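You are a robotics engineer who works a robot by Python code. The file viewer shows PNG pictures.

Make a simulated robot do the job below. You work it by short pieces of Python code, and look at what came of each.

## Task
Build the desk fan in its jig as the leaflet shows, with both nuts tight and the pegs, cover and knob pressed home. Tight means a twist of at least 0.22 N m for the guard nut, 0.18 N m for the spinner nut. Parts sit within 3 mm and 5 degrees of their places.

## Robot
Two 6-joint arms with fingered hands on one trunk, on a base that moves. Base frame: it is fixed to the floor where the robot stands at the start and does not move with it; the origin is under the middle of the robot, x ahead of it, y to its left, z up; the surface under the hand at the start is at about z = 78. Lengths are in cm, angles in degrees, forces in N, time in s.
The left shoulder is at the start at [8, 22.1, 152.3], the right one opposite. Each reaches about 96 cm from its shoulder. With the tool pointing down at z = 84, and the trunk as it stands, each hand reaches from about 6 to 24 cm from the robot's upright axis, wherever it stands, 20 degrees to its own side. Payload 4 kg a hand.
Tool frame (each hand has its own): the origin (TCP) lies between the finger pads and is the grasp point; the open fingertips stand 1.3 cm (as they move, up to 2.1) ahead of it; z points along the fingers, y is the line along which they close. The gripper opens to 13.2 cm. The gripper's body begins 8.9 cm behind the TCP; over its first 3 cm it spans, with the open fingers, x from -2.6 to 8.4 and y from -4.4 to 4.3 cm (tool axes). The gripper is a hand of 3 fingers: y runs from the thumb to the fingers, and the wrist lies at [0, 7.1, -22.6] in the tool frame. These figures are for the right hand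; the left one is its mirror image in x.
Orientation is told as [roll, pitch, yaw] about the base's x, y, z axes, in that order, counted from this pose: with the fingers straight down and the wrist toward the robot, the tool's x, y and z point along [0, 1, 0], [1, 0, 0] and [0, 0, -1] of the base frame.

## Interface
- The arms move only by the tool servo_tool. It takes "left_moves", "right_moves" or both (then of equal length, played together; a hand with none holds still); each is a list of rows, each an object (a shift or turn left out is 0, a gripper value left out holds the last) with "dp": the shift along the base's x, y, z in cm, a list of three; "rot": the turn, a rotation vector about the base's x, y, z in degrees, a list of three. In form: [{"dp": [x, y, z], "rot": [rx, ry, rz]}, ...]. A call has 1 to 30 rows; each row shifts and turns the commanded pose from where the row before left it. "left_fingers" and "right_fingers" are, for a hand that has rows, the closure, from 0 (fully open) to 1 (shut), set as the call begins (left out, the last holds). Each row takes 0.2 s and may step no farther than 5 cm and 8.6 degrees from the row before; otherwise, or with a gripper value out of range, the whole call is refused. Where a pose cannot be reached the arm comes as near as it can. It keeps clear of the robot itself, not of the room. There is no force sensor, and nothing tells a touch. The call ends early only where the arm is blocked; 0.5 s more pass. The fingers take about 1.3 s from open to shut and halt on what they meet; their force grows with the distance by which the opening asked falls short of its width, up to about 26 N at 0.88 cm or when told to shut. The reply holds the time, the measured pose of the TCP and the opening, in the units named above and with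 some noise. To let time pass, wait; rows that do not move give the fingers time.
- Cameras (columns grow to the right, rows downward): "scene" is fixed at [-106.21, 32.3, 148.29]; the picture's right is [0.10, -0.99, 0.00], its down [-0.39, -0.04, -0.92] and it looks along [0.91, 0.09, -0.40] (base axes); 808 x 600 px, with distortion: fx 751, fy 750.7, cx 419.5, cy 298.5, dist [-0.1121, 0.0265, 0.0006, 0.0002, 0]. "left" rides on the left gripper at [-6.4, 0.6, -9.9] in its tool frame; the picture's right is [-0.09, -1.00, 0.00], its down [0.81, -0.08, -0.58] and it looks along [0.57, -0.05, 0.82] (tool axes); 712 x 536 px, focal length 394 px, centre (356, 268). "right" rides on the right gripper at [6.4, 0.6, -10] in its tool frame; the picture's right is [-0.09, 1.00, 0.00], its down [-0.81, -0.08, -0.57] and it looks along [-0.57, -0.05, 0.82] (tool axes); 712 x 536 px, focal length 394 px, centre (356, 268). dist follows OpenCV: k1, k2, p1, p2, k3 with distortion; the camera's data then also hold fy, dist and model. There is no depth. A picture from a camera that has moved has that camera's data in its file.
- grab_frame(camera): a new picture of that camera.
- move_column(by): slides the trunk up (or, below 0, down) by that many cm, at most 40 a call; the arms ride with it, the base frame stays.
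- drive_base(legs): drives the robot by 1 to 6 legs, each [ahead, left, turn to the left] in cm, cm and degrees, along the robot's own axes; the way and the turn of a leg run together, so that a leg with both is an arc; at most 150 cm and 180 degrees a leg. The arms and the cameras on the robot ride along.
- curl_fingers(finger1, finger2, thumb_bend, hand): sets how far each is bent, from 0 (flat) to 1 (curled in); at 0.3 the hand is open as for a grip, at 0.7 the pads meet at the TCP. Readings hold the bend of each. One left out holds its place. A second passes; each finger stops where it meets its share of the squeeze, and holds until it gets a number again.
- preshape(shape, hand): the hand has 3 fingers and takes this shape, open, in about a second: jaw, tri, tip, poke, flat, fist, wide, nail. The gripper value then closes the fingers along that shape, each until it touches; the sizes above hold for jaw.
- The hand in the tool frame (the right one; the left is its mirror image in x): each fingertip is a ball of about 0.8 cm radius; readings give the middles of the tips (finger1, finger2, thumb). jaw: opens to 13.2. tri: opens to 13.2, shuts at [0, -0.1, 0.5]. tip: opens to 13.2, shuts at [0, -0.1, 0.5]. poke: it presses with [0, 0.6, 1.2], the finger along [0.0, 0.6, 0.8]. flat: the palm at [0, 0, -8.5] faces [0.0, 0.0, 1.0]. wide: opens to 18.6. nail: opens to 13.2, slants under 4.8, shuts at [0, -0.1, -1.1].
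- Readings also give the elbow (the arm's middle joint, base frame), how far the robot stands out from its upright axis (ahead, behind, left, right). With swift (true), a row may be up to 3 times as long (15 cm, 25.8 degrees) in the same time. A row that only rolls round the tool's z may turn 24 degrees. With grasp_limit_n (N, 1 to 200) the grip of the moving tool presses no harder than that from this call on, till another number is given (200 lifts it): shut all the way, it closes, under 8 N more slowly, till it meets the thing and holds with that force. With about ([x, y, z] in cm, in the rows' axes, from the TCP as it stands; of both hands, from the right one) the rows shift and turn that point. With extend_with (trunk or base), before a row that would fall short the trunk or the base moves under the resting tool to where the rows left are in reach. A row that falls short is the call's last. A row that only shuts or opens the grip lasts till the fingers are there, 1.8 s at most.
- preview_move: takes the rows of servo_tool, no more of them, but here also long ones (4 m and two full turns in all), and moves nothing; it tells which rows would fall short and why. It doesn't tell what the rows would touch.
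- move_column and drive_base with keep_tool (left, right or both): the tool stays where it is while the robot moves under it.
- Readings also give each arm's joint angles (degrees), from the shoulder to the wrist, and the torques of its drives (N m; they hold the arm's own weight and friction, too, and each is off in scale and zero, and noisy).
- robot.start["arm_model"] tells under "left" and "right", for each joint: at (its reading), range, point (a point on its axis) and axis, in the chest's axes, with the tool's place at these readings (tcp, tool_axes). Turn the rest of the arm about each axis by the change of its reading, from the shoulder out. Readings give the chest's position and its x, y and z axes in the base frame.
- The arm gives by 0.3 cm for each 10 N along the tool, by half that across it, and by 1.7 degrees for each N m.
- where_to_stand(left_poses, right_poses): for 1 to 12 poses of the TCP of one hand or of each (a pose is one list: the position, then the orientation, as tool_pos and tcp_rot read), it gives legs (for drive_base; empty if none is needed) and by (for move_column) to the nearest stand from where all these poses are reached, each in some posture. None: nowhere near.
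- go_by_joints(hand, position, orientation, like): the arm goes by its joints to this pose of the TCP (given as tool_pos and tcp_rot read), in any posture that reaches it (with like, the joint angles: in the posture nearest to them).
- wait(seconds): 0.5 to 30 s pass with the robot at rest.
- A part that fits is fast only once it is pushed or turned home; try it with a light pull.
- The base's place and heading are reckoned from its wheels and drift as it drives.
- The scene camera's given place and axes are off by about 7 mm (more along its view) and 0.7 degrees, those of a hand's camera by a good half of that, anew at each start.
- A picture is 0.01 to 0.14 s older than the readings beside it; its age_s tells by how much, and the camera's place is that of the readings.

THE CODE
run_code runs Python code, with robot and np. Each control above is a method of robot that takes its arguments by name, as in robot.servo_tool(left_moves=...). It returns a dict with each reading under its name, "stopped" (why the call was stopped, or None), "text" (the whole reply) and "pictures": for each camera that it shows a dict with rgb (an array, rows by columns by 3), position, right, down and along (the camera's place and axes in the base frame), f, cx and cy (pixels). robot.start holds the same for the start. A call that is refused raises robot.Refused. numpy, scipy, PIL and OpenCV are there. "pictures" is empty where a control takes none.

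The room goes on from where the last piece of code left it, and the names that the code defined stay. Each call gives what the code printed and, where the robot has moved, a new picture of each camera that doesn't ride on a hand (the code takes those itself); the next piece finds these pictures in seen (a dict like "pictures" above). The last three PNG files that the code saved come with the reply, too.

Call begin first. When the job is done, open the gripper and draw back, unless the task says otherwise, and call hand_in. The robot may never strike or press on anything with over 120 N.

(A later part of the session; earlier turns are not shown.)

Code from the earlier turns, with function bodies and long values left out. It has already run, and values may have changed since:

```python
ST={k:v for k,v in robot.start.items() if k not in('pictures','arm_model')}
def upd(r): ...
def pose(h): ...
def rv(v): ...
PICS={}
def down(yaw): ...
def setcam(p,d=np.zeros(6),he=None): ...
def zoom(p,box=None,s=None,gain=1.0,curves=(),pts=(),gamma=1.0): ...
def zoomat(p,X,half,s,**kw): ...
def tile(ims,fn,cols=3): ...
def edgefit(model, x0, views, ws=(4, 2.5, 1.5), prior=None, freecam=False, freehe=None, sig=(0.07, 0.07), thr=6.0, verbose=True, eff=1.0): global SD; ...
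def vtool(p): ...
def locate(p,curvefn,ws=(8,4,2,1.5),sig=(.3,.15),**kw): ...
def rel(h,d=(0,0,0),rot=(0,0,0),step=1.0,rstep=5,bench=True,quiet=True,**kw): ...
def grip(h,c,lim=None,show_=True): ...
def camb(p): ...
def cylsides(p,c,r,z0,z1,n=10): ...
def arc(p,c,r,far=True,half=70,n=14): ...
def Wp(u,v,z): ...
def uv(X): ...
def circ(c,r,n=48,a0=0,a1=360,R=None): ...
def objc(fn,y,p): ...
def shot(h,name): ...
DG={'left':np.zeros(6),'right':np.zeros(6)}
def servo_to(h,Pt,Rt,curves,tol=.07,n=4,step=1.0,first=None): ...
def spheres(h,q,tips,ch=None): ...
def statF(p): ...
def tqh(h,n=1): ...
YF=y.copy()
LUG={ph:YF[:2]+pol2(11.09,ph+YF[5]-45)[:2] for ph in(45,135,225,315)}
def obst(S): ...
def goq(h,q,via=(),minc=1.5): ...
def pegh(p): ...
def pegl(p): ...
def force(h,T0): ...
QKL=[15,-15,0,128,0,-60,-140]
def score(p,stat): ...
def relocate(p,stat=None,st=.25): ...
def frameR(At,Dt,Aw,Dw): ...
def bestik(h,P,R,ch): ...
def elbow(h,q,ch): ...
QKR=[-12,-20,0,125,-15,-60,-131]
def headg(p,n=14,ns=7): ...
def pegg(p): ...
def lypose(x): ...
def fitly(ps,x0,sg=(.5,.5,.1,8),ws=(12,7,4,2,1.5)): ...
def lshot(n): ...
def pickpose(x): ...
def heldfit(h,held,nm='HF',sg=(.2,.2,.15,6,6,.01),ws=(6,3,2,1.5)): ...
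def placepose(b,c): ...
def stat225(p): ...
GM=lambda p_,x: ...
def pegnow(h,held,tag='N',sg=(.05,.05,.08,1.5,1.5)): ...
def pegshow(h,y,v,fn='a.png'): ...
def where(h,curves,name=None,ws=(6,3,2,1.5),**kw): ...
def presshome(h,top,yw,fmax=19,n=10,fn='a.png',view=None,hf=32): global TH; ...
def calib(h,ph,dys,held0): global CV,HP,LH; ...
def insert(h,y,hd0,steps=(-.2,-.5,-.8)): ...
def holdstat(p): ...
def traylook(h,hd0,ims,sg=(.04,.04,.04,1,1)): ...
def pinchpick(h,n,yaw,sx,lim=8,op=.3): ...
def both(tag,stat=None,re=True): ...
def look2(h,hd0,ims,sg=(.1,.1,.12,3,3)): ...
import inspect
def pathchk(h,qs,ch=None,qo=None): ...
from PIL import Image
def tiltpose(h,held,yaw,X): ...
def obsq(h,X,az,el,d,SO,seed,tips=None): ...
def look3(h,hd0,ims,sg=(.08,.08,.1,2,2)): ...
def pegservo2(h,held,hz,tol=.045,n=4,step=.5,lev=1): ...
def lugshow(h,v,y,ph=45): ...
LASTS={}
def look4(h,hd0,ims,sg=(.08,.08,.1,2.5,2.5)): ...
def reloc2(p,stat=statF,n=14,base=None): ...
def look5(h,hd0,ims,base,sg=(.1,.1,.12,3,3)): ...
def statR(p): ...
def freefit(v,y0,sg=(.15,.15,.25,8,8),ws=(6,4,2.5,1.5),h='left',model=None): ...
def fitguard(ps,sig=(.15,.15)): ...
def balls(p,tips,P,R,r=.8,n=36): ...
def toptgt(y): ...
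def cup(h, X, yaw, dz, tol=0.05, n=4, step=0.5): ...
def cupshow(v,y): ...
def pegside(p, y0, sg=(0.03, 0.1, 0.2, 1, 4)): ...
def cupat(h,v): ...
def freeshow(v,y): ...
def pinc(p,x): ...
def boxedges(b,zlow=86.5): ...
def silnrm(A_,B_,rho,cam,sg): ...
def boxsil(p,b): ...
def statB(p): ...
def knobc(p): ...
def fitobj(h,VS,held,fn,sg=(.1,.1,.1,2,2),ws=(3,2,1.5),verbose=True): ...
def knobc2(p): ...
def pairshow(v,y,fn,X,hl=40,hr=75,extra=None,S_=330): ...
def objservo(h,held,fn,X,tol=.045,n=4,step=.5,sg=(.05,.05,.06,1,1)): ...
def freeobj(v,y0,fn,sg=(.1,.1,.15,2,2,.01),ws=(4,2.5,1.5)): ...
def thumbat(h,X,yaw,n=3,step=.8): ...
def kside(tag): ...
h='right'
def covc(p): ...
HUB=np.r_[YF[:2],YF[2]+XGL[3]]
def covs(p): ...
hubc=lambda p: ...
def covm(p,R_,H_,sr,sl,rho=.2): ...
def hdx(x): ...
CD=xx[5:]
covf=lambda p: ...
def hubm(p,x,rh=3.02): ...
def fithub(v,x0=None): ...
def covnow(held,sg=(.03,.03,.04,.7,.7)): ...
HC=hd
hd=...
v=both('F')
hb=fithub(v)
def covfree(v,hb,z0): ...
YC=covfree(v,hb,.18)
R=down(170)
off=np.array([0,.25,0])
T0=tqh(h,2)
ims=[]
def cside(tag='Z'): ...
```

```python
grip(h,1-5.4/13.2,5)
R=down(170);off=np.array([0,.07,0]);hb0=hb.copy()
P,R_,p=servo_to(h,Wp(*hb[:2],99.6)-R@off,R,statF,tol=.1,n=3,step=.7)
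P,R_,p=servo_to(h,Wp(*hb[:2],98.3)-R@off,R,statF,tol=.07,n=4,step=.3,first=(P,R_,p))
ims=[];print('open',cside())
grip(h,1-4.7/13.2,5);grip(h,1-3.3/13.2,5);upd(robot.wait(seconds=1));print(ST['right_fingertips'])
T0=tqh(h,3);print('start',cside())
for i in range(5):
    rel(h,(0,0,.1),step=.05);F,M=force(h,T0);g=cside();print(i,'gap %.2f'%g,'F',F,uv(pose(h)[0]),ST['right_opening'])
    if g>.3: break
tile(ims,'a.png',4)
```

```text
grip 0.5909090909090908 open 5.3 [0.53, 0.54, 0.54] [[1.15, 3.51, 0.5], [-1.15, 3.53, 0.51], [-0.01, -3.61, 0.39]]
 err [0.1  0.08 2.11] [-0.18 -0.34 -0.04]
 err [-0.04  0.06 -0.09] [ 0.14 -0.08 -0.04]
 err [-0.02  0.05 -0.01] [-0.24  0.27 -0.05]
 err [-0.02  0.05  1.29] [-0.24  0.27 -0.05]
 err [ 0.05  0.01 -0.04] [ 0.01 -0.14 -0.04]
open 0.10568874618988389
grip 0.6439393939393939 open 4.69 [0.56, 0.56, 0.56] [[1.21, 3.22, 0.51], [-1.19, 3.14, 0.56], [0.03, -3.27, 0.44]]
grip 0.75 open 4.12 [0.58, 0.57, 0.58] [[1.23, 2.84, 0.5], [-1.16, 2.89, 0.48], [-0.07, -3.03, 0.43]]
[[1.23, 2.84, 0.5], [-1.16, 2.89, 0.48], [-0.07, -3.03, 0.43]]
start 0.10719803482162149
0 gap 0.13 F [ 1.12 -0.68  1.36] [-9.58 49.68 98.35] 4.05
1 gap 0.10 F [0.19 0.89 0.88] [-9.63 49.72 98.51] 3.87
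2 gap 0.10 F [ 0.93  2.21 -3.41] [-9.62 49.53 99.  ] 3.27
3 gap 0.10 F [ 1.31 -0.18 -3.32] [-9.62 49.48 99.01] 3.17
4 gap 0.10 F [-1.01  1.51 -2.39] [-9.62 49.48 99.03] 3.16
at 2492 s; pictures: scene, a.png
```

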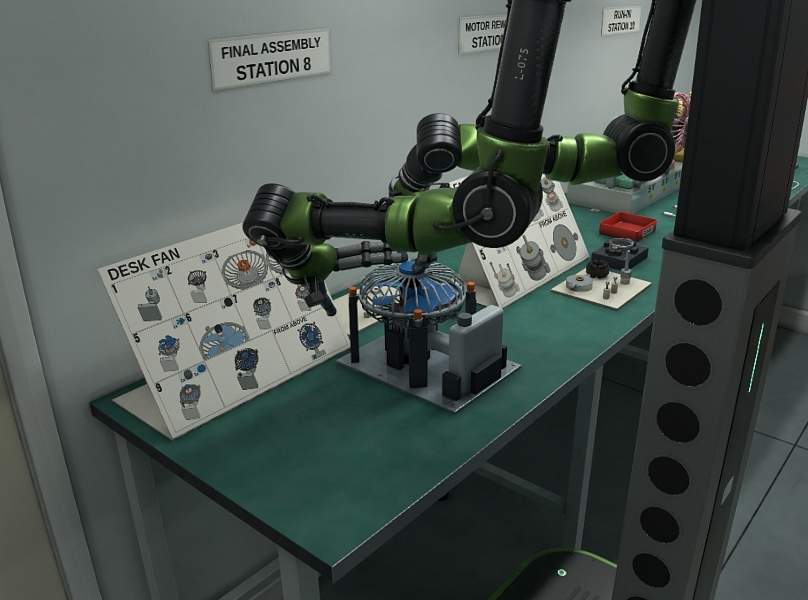

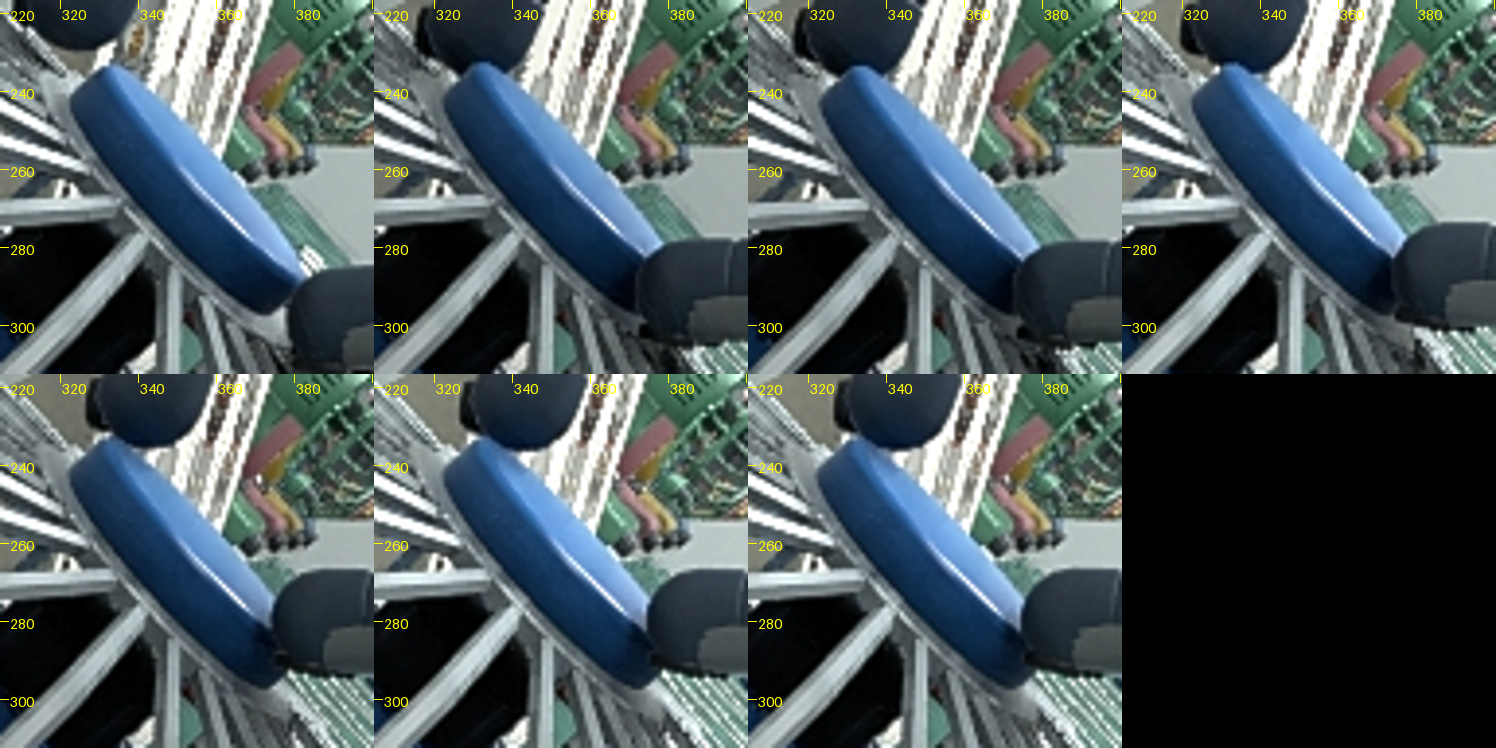

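```python
grip(h,1-5.4/13.2,5);rel(h,(0,0,2.5),step=.8)
upd(robot.preshape(shape='nail',hand='right'));ims=[]
for op in(5.4,4.7,4.0):
    grip(h,1-op/13.2,8);upd(robot.wait(seconds=.5));LASTS.clear();v=both('N');P,R_=vtool(v['right']);print(uv(P),ST['right_fingertips'])
    tips=np.array(ST['right_fingertips'])
    ims.append(zoomat(v['left'],P-[0,0,1],85,3.5,gain=1.8,curves=[np.concatenate(balls(v['left'],tips,P,R_)+[circ([*uv(P)[:2],uv(P)[2]-1.5],2.44,40)])]))
tile(ims,'a.png',3)
```

```text
grip 0.5909090909090908 open 5.32 [0.54, 0.54, 0.54] [[1.21, 3.49, 0.58], [-1.17, 3.47, 0.48], [-0.01, -3.61, 0.29]]
grip 0.5909090909090908 open 5.42 [0.56, 0.56, 0.48] [[1.24, 3.53, -0.69], [-1.21, 3.36, -0.61], [0.02, -3.5, -0.76]]
[ -9.69  49.63 101.37] [[1.24, 3.53, -0.69], [-1.18, 3.5, -0.71], [0.02, -3.5, -0.76]]
grip 0.6439393939393939 open 4.59 [0.59, 0.59, 0.48] [[1.2, 3.12, -1.16], [-1.17, 3.12, -0.93], [-0.02, -3.23, -1.21]]
[ -9.69  49.63 101.37] [[1.2, 3.12, -1.16], [-1.17, 3.12, -0.93], [0.03, -3.38, -1.17]]
grip 0.696969696969697 open 4.05 [0.62, 0.62, 0.48] [[1.18, 2.74, -1.08], [-1.22, 2.84, -1.1], [0.06, -2.91, -1.2]]
[ -9.69  49.63 101.37] [[1.18, 2.74, -1.08], [-1.22, 2.84, -1.1], [0.06, -2.91, -1.2]]
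at 2505 s; pictures: scene, a.png
```

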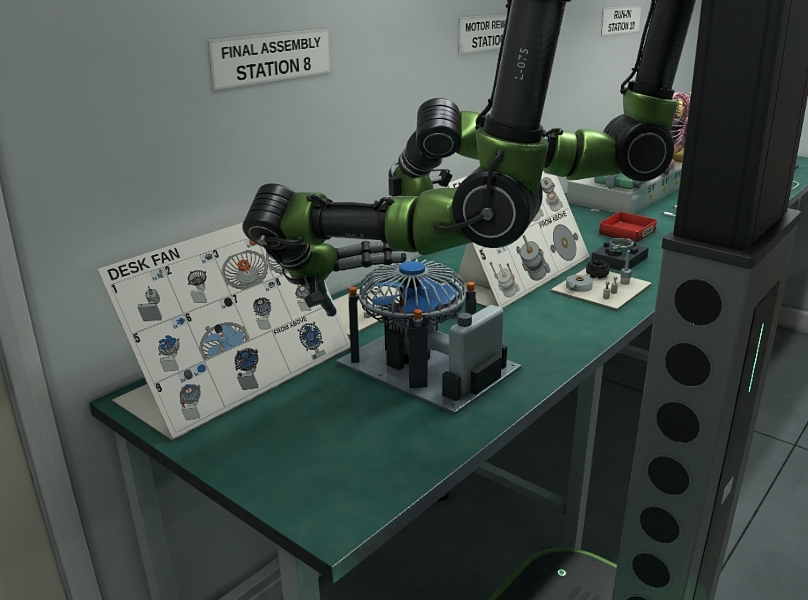

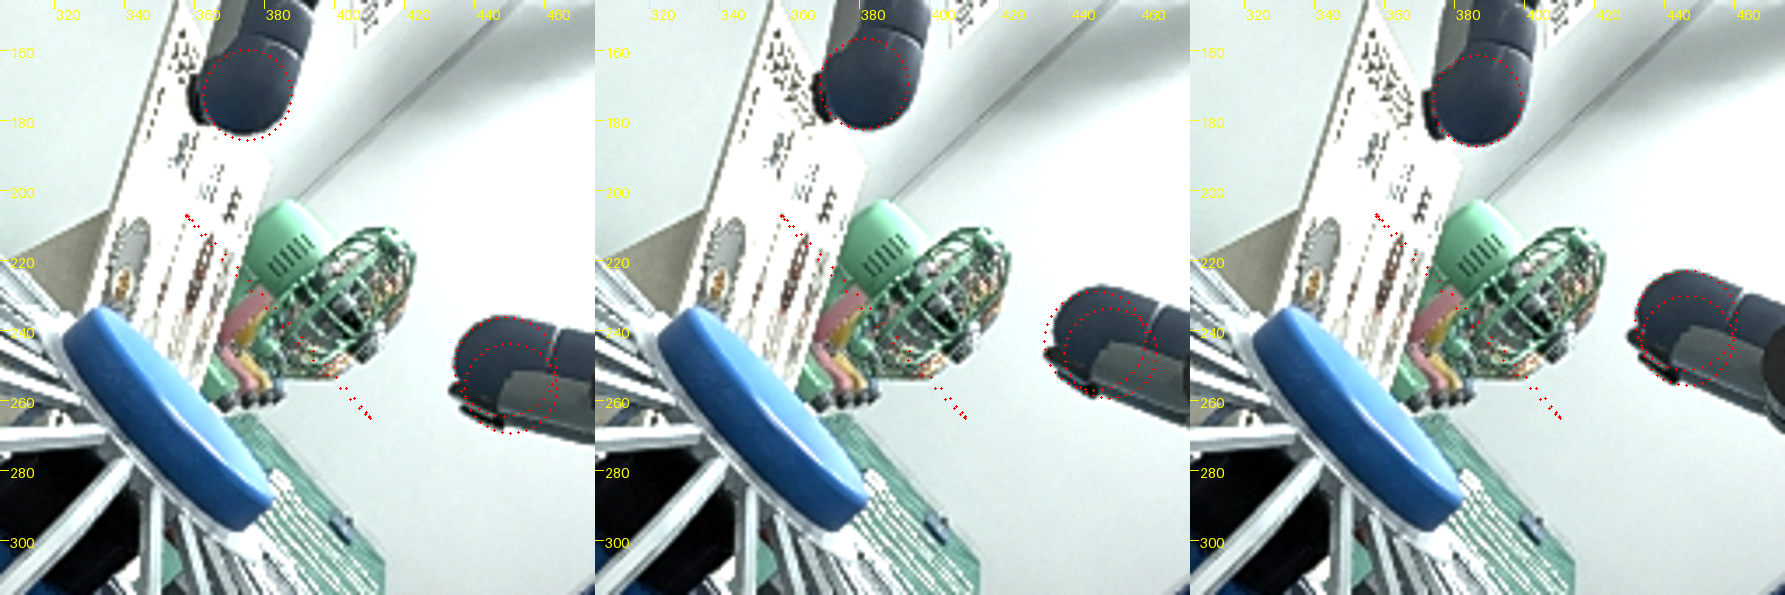

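```python
upd(robot.preshape(shape='jaw',hand='right'));grip(h,1-5.2/13.2,9)
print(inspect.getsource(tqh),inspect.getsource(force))
P,R_,p=servo_to(h,Wp(*hb[:2],99.3)-R@off,R,statF,tol=.1,n=3,step=.7)
P,R_,p=servo_to(h,Wp(*hb[:2],98.45)-R@off,R,statF,tol=.08,n=3,step=.3,first=(P,R_,p))
ims=[]
rel(h,(0,0,-.05),step=.05);T0=tqh(h,4)
for i in range(4):
    rel(h,(0,0,-.08),step=.04);F,M=force(h,T0);P,R_,p=where(h,statF);print('down',i,F,uv(P))
    if F[2]<-1.2 or uv(P)[2]<98.1: break
cside()
rel(h,(0,0,.03),step=.03)
grip(h,1-4.6/13.2,9);grip(h,1-3.5/13.2,9);upd(robot.wait(seconds=.5));F,M=force(h,T0);P,R_,p=where(h,statF);print('gripped',F,uv(P),cside())
for i in range(6):
    rel(h,(0,0,.06),step=.03);F,M=force(h,T0);g=cside();P,R_,p=where(h,statF);print(i,'gap %.2f'%g,'F',F,uv(P),ST['right_opening'])
    if g>.3 or ST['right_opening']<3.7: break
tile(ims,'a.png',4)
```

```text
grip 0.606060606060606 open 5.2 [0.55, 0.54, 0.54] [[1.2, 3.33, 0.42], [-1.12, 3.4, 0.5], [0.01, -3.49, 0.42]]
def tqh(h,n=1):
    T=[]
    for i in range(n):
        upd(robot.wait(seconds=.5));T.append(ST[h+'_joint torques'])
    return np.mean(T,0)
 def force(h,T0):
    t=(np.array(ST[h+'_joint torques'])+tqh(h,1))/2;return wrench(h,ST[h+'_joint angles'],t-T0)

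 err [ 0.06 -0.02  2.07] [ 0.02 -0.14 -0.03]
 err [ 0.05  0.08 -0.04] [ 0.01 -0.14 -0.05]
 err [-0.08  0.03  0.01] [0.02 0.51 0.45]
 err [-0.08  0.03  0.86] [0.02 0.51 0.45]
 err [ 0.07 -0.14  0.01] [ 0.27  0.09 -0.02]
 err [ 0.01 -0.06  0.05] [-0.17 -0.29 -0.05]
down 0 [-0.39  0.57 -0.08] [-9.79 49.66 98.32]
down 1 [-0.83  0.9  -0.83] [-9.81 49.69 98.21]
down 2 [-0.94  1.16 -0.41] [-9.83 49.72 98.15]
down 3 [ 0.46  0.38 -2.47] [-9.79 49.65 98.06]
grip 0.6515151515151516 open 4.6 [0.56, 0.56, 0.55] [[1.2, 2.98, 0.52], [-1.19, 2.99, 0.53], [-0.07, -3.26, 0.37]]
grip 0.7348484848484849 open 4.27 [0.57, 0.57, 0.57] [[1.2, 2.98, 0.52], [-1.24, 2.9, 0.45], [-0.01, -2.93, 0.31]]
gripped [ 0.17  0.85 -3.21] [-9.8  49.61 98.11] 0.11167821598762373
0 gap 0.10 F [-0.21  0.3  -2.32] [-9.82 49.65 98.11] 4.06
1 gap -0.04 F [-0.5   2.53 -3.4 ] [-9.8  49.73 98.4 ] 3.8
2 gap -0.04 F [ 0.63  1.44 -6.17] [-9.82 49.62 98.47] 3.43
at 2536 s; pictures: scene, a.png
```

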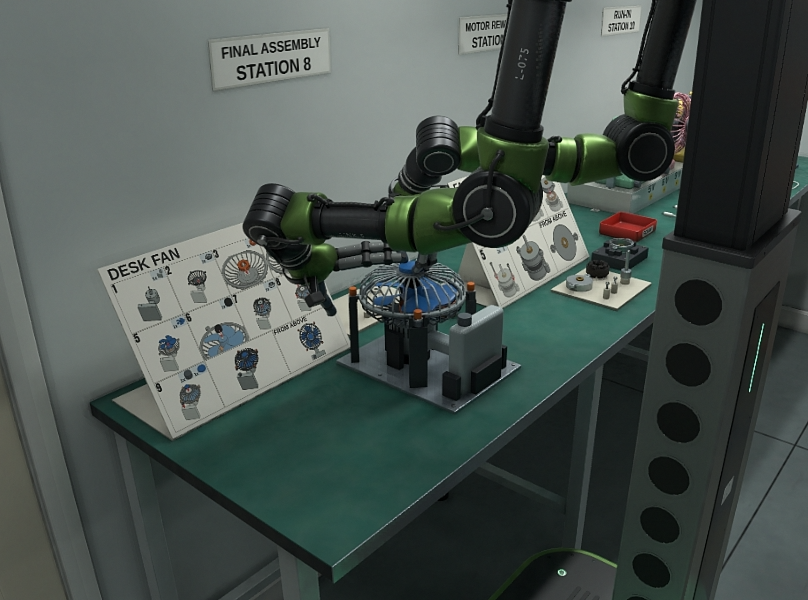

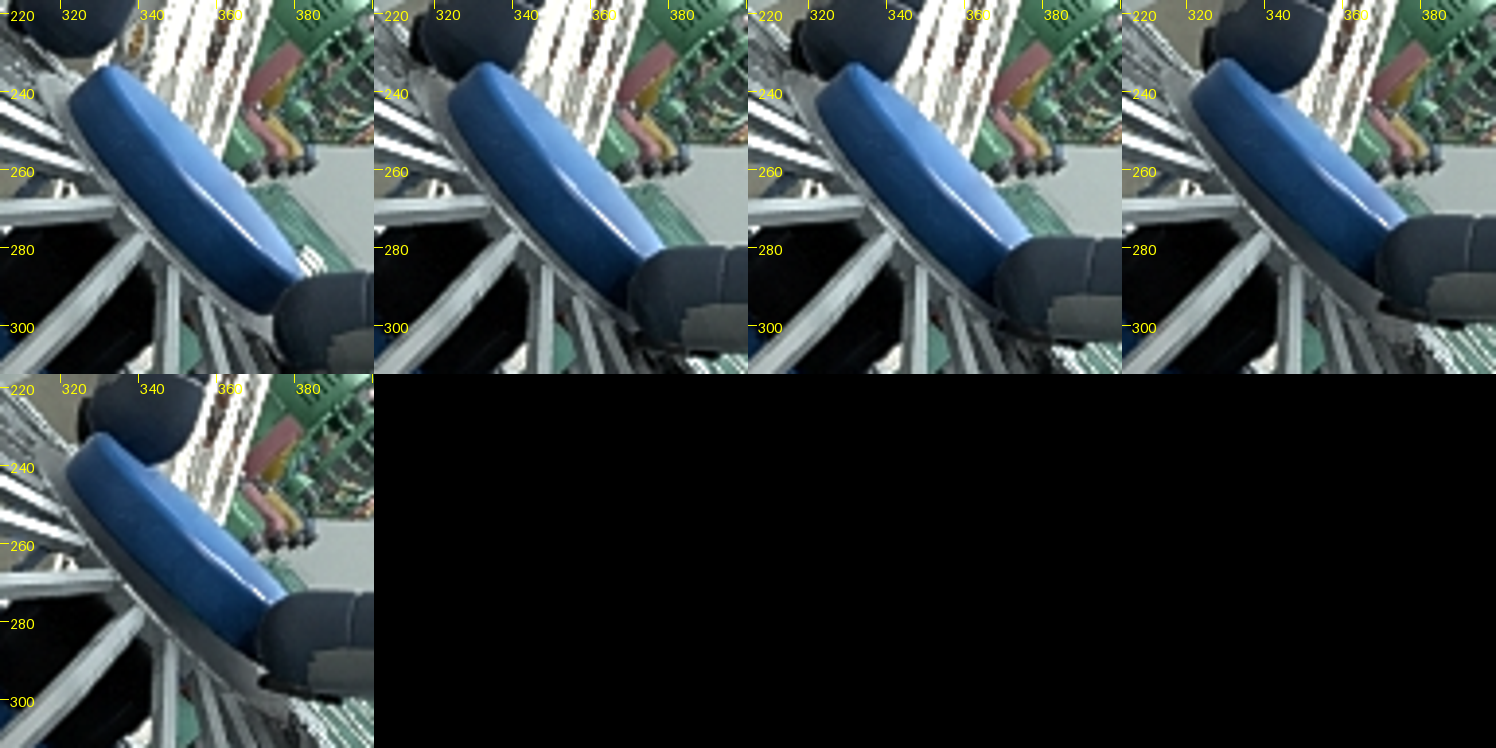

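```python
grip(h,1-5.2/13.2,9);rel(h,(0,0,.8),step=.3);rel(h,(0,0,2.4),step=.8)
LASTS.clear();v=both('F');hb=fithub(v);Y2=covfree(v,hb,.13)
tile(pairshow(v,Y2,covf,HUB+[0,0,.4],hl=48,hr=100,extra=lambda p:hubm(p,hb)[:1],S_=850),'a.png',2)
```

```text
grip 0.606060606060606 open 5.16 [0.54, 0.54, 0.54] [[1.22, 3.34, 0.64], [-1.15, 3.39, 0.49], [0.06, -3.58, 0.36]]
Traceback (most recent call last):
  File "code365", line 9, in covfree
    y=edgefit(lambda y,p:objc(fn,y,p),y0,list(v.values()),ws=(3,2,1.5),prior=lambda y:(y-y0)/(.06,.06,.15,2,2,.01),verbose=False);sc=sum(score(p,lambda p:objc(fn,y,p)) for p in v.values())
  File "code25", line 62, in edgefit
    s=least_squares(f,z,diff_step=None,x_scale=.1,max_nfev=15);z=s.x
  File "code25", line 56, in f
    r=np.concatenate(raw(z))/sc;r=np.sign(r)*np.sqrt(np.log1p(r*r))*WT*eff
                     ~~~^^^
  File "code25", line 51, in raw
    C=np.concatenate([sp(c)[0] for c in model(z[:nx],p)])[ok]
      ~~~~~~~~~~~~~~~~~~~~~~~~~~~~~~~~~~~~~~~~~~~~~~~~~~~^^^^
IndexError: boolean index did not match indexed array along axis 0; size of axis is 68 but size of corresponding boolean axis is 60
at 2540 s; pictures: scene
```

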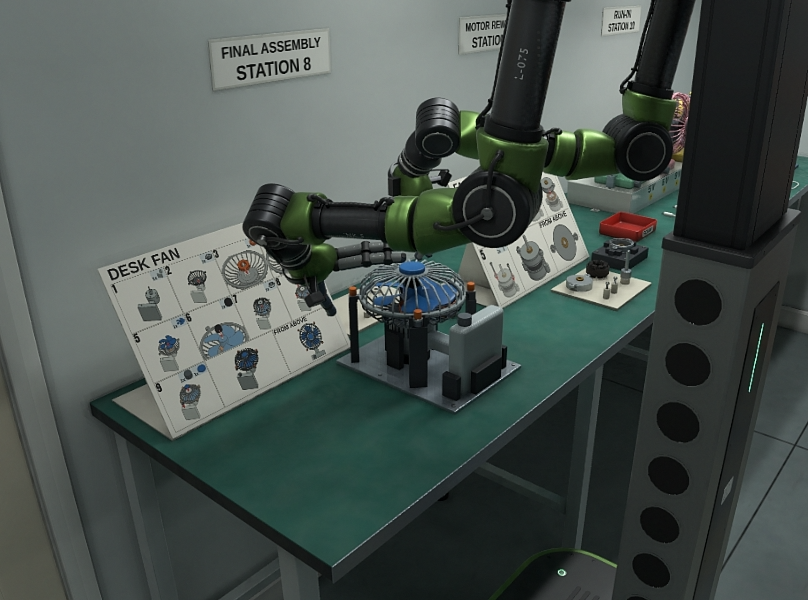

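```python
def covm(p,R_,H_,sr,sl,rho=.2,stem=True):
    cam=camb(p);el=np.arctan2(cam[2]-H_,np.hypot(*cam[:2]))
    if el>.55:
        return [arc(p,[0,0,H_-rho+rho*np.cos(el)],R_-rho+rho*np.sin(el),True,62,34),arc(p,[0,0,0],R_,False,55,34)]
    L=[arc(p,[0,0,H_],R_-rho,cam[2]>H_,55,20),arc(p,[0,0,0],R_,cam[2]<0,60,24)]+cylsides(p,[0,0],R_,.1,H_-rho,4)*2
    if stem: L+=cylsides(p,[0,0],sr,-sl+.1,-.2,5)*2+[arc(p,[0,0,-sl],sr-.03,cam[2]<-sl,55,7)]
    return L
covn=lambda p:covm(p,*CD,stem=False)
def covfree(v,hb,z0):
    best=None
    for dz in(0,-.12,.15):
        y0=np.r_[hb+[0,0,z0+dz],0,0,0]
        y=edgefit(lambda y,p:objc(covn,y,p),y0,list(v.values()),ws=(3,2,1.5),prior=lambda y:(y-y0)/(.06,.06,.15,3,3,.01),verbose=False);sc=sum(score(p,lambda p:objc(covn,y,p)) for p in v.values())
        if best is None or sc>best[0]: best=(sc,y)
    y=best[1];print('cover',y[:3]-hb,'lean',rv(y[3:])[:2,2]*57.3,'score %.0f'%best[0]);return y
Y2=covfree(v,hb,.13)
tile(pairshow(v,Y2,covn,HUB+[0,0,.4],hl=48,hr=100,extra=lambda p:hubm(p,hb)[:1],S_=850),'a.png',2)
```

```text
cover [-0.03 -0.02  0.12] lean [-1.27  0.37] score 80
at 2540 s; pictures: a.png
```

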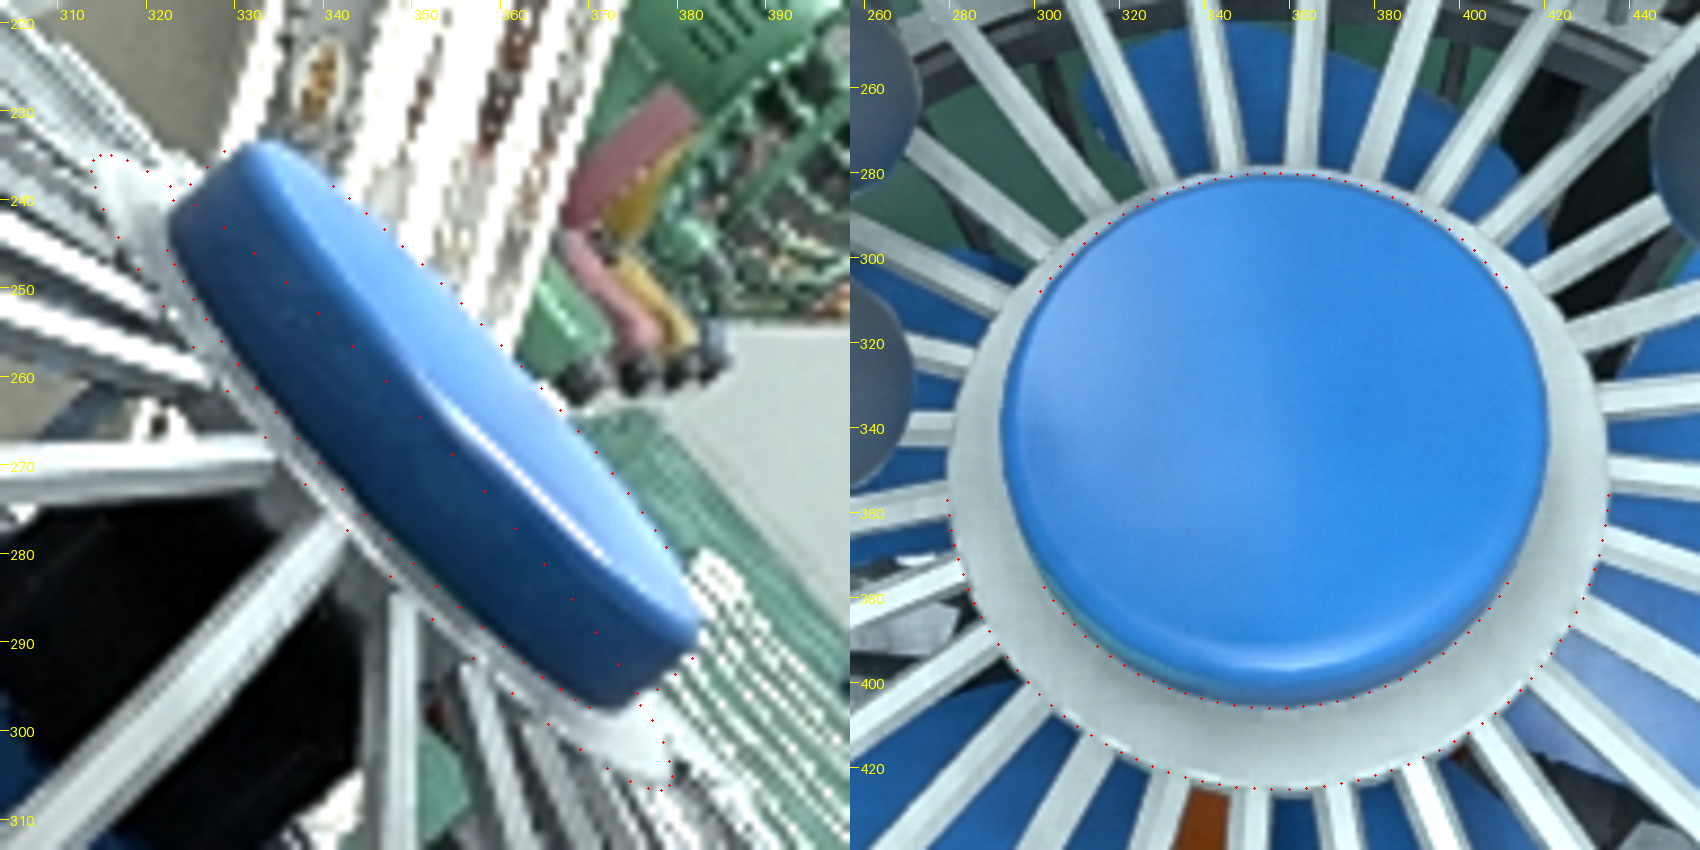

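```python
def covpull(lim=4,n=4):
    global ims
    R=down(170);off=np.array([0,.07,0])
    grip(h,1-5.1/13.2,lim)
    P,R_,p=servo_to(h,Wp(*hb[:2],99.2)-R@off,R,statF,tol=.08,n=3,step=.7)
    P,R_,p=servo_to(h,Wp(*hb[:2],98.4)-R@off,R,statF,tol=.08,n=3,step=.3,first=(P,R_,p))
    rel(h,(0,0,-.05),step=.05);T0=tqh(h,4);ims=[]
    for i in range(5):
        P,R_,p=where(h,statF)
        if uv(P)[2]<98.17: break
        rel(h,(0,0,-min(.1,uv(P)[2]-98.11)),step=.04)
    F,M=force(h,T0);print('down',F,uv(P),cside())
    grip(h,1-4.6/13.2,lim);grip(h,1-3.7/13.2,lim);upd(robot.wait(seconds=.5));F,M=force(h,T0);P,R_,p=where(h,statF);print('gripped',F,uv(P),cside())
    for i in range(n):
        rel(h,(0,0,.09),step=.03);F,M=force(h,T0);g=cside();P,R_,p=where(h,statF)
        pz=PICS['Z'];y=edgefit(lambda y,p:objc(covn,y,p),Y2+[0,0,.08,0,0,0],[pz],ws=(5,3,1.5),prior=lambda y:(y-Y2)/(.02,.05,.3,5,1,.01),verbose=False)
        print(i,'rise %.2f tilt %.1f'%(y[2]-Y2[2],y[3]),'F',F,uv(P),ST['right_opening'])
        if y[2]-Y2[2]>.22 or ST['right_opening']<3.85: break
    tile(ims,'a.png',len(ims))
    grip(h,1-5.2/13.2,9);rel(h,(0,0,.8),step=.3);rel(h,(0,0,1.6),step=.8)
covpull()
```

```text
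grip 0.6136363636363636 open 5.1 [0.54, 0.54, 0.54] [[1.22, 3.34, 0.64], [-1.15, 3.39, 0.49], [-0.09, -3.48, 0.47]]
 err [-0.08 -0.05  2.21] [-0.16 -0.29 -0.02]
 err [ 0.02  0.1  -0.07] [-0.18 -0.28 -0.02]
 err [-0.02 -0.01  0.07] [ 0.16  0.   -0.03]
 err [-0.02 -0.01  0.87] [ 0.16  0.   -0.03]
 err [ 0.01 -0.12  0.03] [-0.2   0.38 -0.01]
 err [-0.06 -0.02  0.07] [ 0.08 -0.08 -0.03]
down [-0.55  0.32 -0.57] [-9.73 49.73 98.16] 0.08765470568042133
grip 0.6515151515151516 open 4.57 [0.56, 0.56, 0.56] [[1.22, 3.07, 0.52], [-1.21, 3.1, 0.55], [0.0, -3.23, 0.35]]
grip 0.7196969696969697 open 4.14 [0.58, 0.58, 0.58] [[1.17, 2.77, 0.44], [-1.16, 2.81, 0.5], [-0.02, -2.78, 0.39]]
gripped [ 0.3  -0.25 -0.34] [-9.76 49.65 98.14] 0.10123344161777936
0 rise 0.02 tilt -0.2 F [0.37 0.44 2.23] [-9.77 49.67 98.23] 4.08
1 rise 0.02 tilt -0.3 F [0.26 0.16 1.44] [-9.77 49.66 98.24] 4.07
2 rise 0.03 tilt -0.2 F [-0.16  1.51 -0.01] [-9.77 49.64 98.42] 3.83
grip 0.606060606060606 open 5.17 [0.54, 0.54, 0.54] [[1.23, 3.43, 0.43], [-1.21, 3.45, 0.49], [0.0, -3.46, 0.44]]
at 2567 s; pictures: scene, a.png
```

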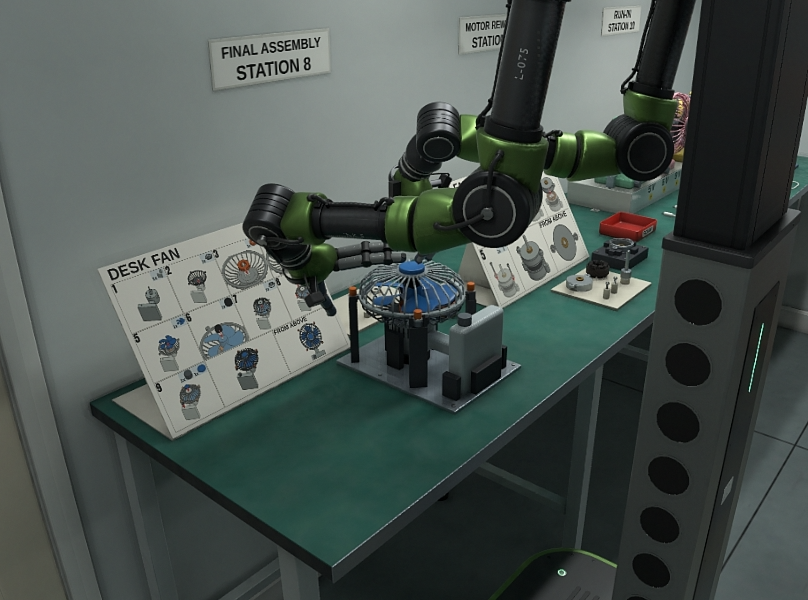

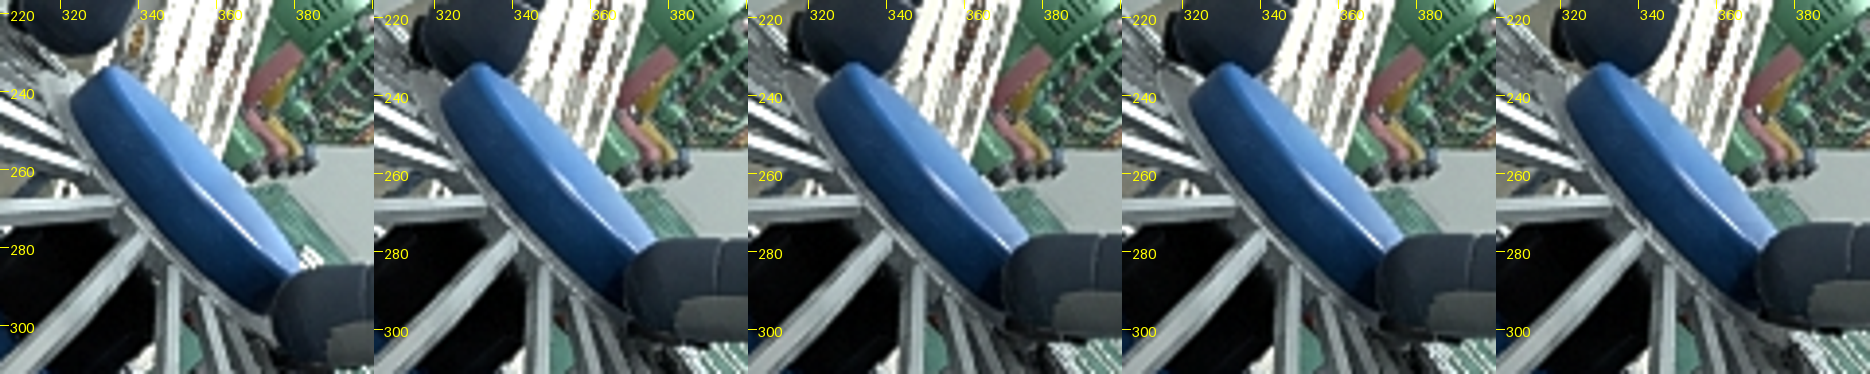

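```python
grip(h,1-.3/13.2,200)
R=down(170);off=np.array([0,.25,0])
P,R_,p=servo_to(h,Wp(*hb[:2],99.5)-R@off,R,statF,tol=.1,n=3,step=.5)
rel(h,(0,0,-.1),step=.05);T0=tqh(h,2);ims=[];print('start',cside())
for i in range(10):
    rel(h,(0,0,-.25),step=.125);F,M=force(h,T0);g=cside();print(i,'gap %.2f'%g,'F',F,uv(pose(h)[0]),ST['right_opening'])
    if abs(F[2])>29: break
rel(h,(0,0,2),step=.5);rel(h,(0,0,2),step=1)
grip(h,1-7/13.2,200);rel(h,(0,0,1),step=1)
LASTS.clear();v=both('F');hb=fithub(v);Y3=covfree(v,hb,.12)
tile(pairshow(v,Y3,covn,HUB+[0,0,.4],hl=48,hr=100,extra=lambda p:hubm(p,hb)[:1],S_=800),'a.png',2)
```

```text
grip 0.9772727272727273 open 0.27 [0.7, 0.7, 0.69] [[1.25, 0.7, 0.53], [-1.21, 0.78, 0.48], [-0.04, -0.92, 0.33]]
 err [ 0.03 -0.16  1.24] [ 0.08 -0.05 -0.03]
 err [-0.06 -0.04  0.08] [ 0.08 -0.06 -0.03]
 err [0.01 0.05 0.02] [ 0.08 -0.04 -0.04]
start 0.10010810661563596
0 gap 0.10 F [ 0.02  0.54 -0.41] [-9.63 49.88 99.11] 0.3
1 gap 0.10 F [-0.04  0.02 -1.74] [-9.53 49.97 99.07] 0.32
2 gap 0.10 F [-2.03  2.37 -8.83] [-9.54 50.   99.03] 0.38
3 gap 0.15 F [ -2.05   5.01 -13.51] [-9.5  50.15 98.95] 0.38
4 gap 0.18 F [ -2.54   3.76 -20.59] [-9.59 50.08 99.17] 0.37
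5 gap 0.15 F [ -3.69   7.28 -25.22] [-9.58 50.09 99.17] 0.35
6 gap 0.01 F [ -5.5    4.37 -32.11] [-9.66 49.94 99.11] 0.21
grip 0.4696969696969697 open 6.9 [0.49, 0.49, 0.49] [[1.15, 4.33, 0.47], [-1.23, 4.21, 0.52], [0.03, -4.44, 0.42]]
cover [-0.01  0.02  0.14] lean [-1.3   0.08] score 79
at 2592 s; pictures: scene, a.png
```

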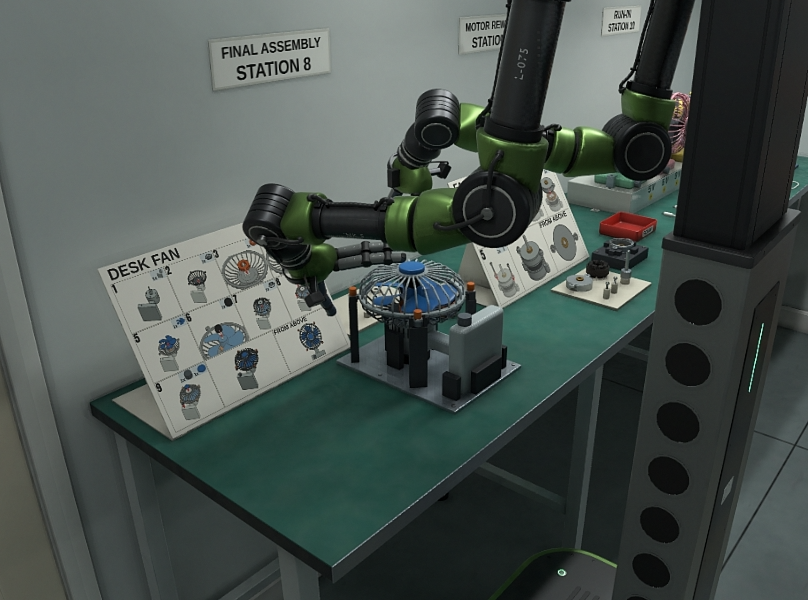

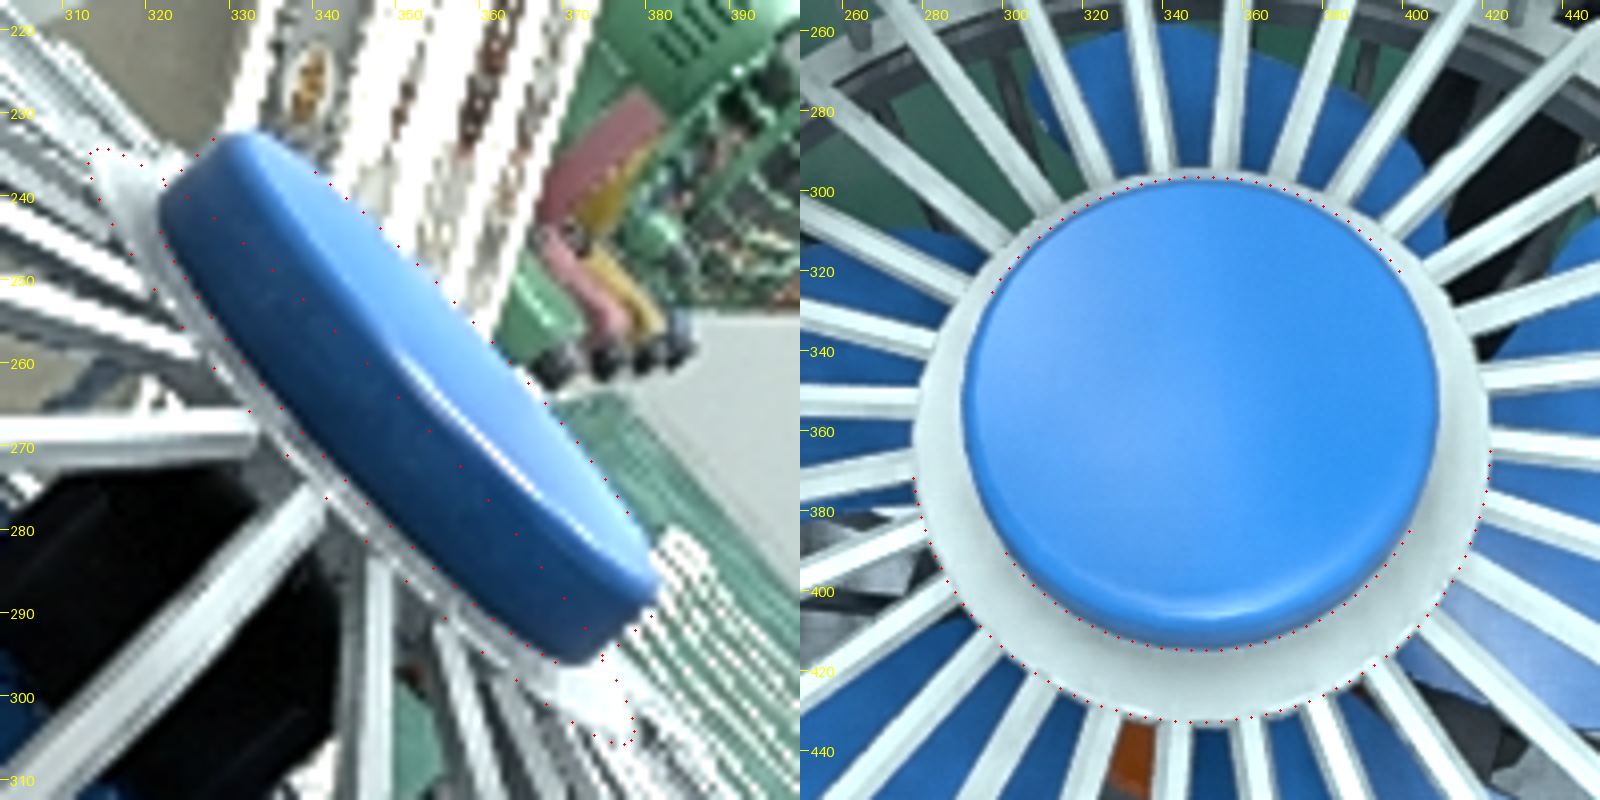

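```python
rel(h,(0,0,4),step=2)
pathchk('right',[ST['right_joint angles'],QKR]);goq('right',QKR)
upd(robot.preshape(shape='wide',hand='right'))
qo=np.array([-4,-25,0,115,-6,-40,-132.]);pathchk('right',[ST['right_joint angles'],qo]);goq('right',qo)
qo2=np.array([8,-30,0,118,-10,-38,-127.]);pathchk('left',[ST['left_joint angles'],QKL,qo2]);goq('left',qo2,via=[QKL])
FV={}
for c_ in('left','right'):
    p=shot(c_,'fin'+c_);p['d']=np.array([-.1,.15,0,0,0,-.1]);setcam(p,p['d']);relocate(p,statB,st=.25);relocate(p,statB,st=.12);FV[c_]=p
print('guard',fitguard([dict(p) for p in FV.values()])-YF)
ims=[]
for ph in(45,135,225,315):
    c_='right' if ph in(45,315) else 'left';p=FV[c_]
    y0=np.r_[LUG[ph],92.26+.06,0,0,0]
    y=edgefit(lambda y,p:objc(pegh,y,p),y0,[p],ws=(2.5,1.5),prior=lambda y:(y-y0)/(.04,.04,.3,1,1,.01),verbose=False);print(ph,y[:3]-np.r_[LUG[ph],92.26])
    ims.append(zoomat(p,Wp(*y[:3])+[0,0,.3],36,6.2,gain=1.4,curves=[np.concatenate(objc(pegh,y,p))]))
tile(ims,'b.png',4)
tile([zoom(FV[c_],(0,0,712,536),1.3,gain=1.2) for c_ in FV],'a.png',2)
```

```text
right ['gap 8.6 obst 7.1']
right path gap 8.6 obst 7.1
right ['gap 22.9 obst 8.1']
right path gap 22.9 obst 8.1
left ['gap 24.5 obst 3.9', 'gap 22.1 obst 6.3']
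left path gap 22.1 obst 3.9
left d [-0.37  0.12  0.25  0.14  0.21  0.12] [344, 342, 343, 193, 205, 342, 213, 345, 195, 191]
left d [-0.37  0.12  0.25  0.13  0.22  0.11] [345, 344, 344, 345, 335, 342, 343, 344, 345, 339]
right d [-0.08  0.    0.05  0.07 -0.06  0.15] [314, 213, 318, 209, 204, 312, 208, 318, 245, 264]
right d [-0.07  0.    0.04  0.07 -0.05  0.16] [317, 316, 318, 308, 314, 312, 307, 316, 287, 316]
n [739, 765] med [0.33 0.41]
guard [ 0.06  0.1  -0.   -0.01 -0.08 -0.09]
45 [-0.06 -0.06  0.07]
135 [ 0.02 -0.01  0.03]
225 [-0.01 -0.08  0.05]
315 [ 0.01 -0.03  0.08]
at 2603 s; pictures: scene, b.png, a.png
```

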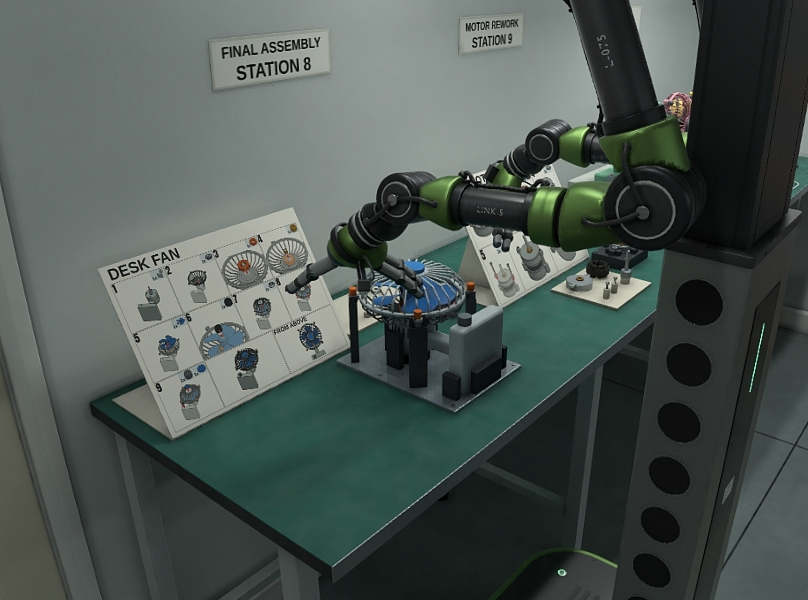

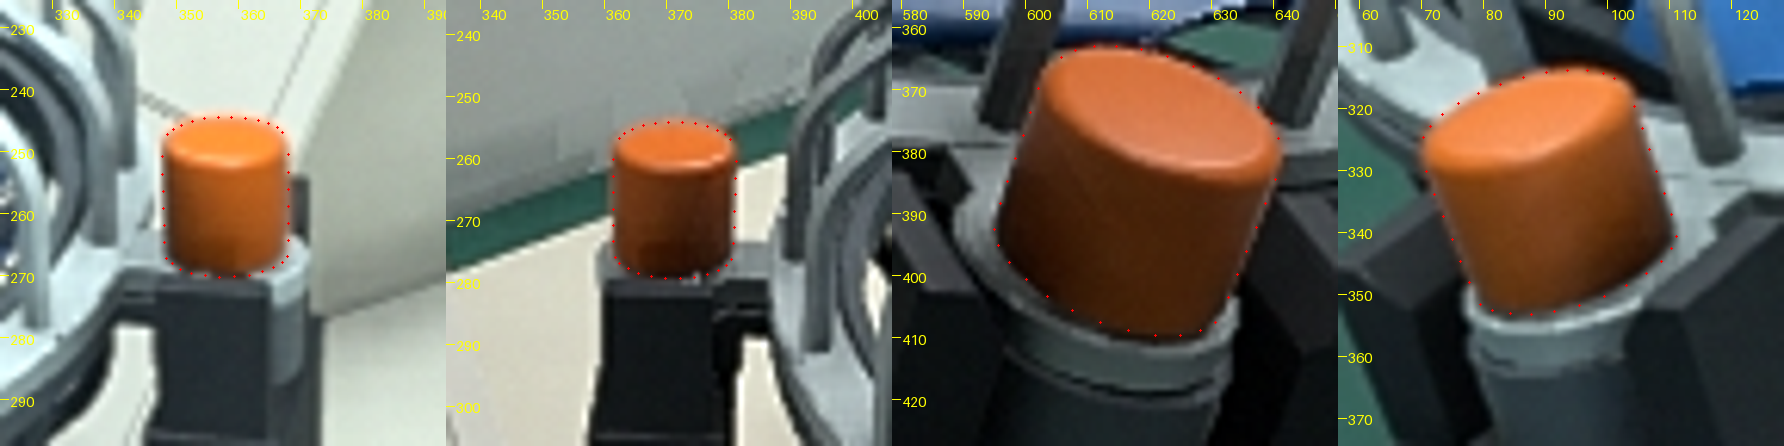

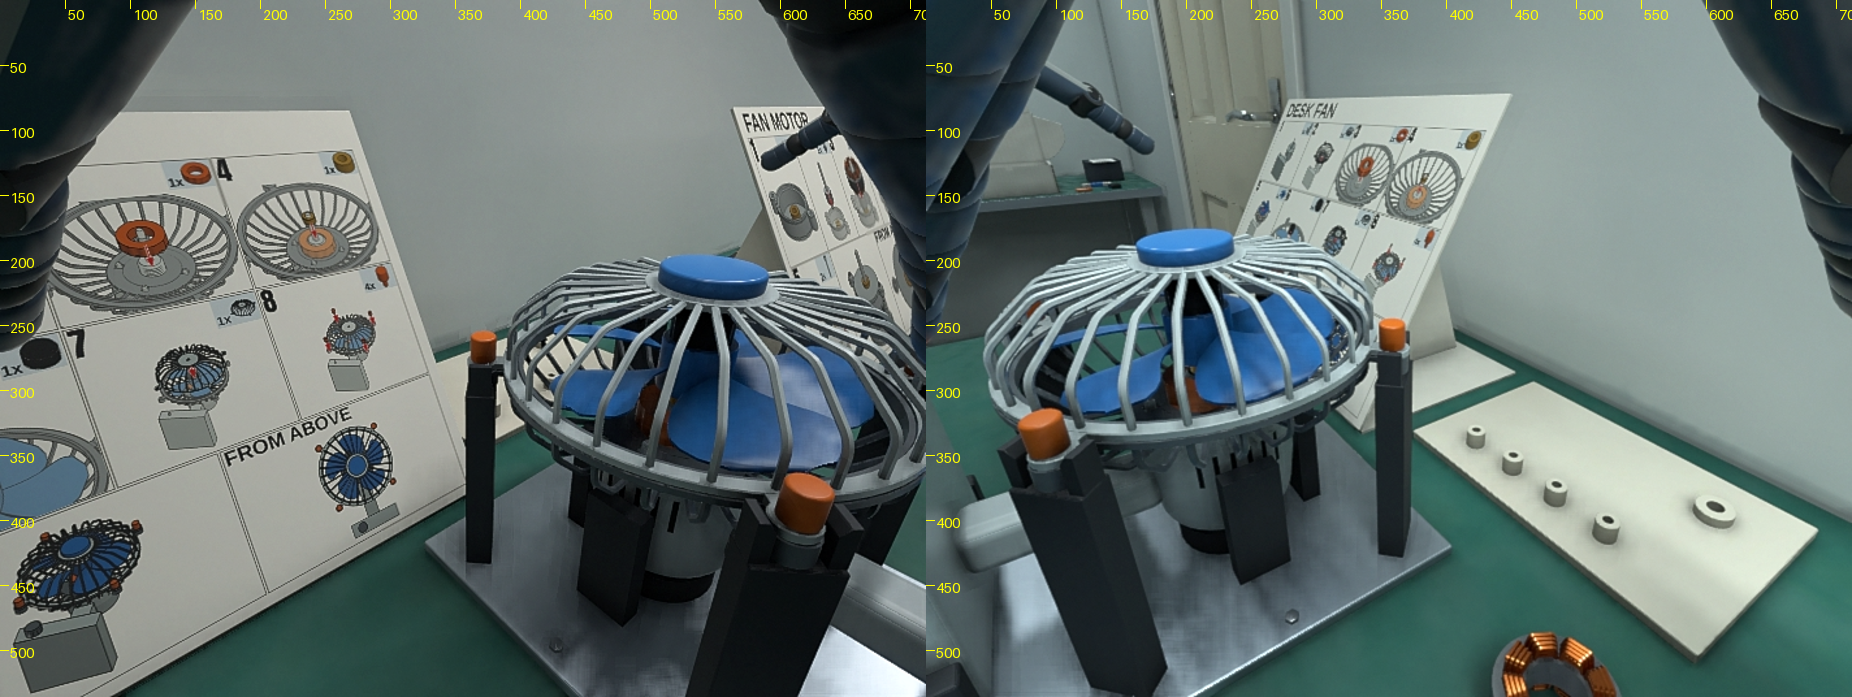

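```python
goq('left',QKL)
goq('right',QKR)
for h_ in('left','right'):
    upd(robot.preshape(shape='jaw',hand=h_));grip(h_,0,200,False)
rel('right',(4,-2,5),step=2)
upd(robot.wait(seconds=3))
print(uv(pose('left')[0]),uv(pose('right')[0]),ST['left_opening'],ST['right_opening'],[round(obst(spheres(h_,ST[h_+'_joint angles'],ST[h_+'_fingertips'])),1) for h_ in('left','right')])
r=robot.grab_frame(camera='scene');im=r['pictures']['scene']['rgb']
Image.fromarray(im[220:430,310:560]).resize((1250,1050),Image.LANCZOS).save('a.png')
```

```text
left path gap 22.1 obst 6.5
right path gap 26.9 obst 8.3
[-32.24  55.05 111.41] [ 12.55  48.36 110.53] 13.16 13.12 [np.float64(15.8), np.float64(12.1)]
at 2613 s; pictures: scene, a.png
```

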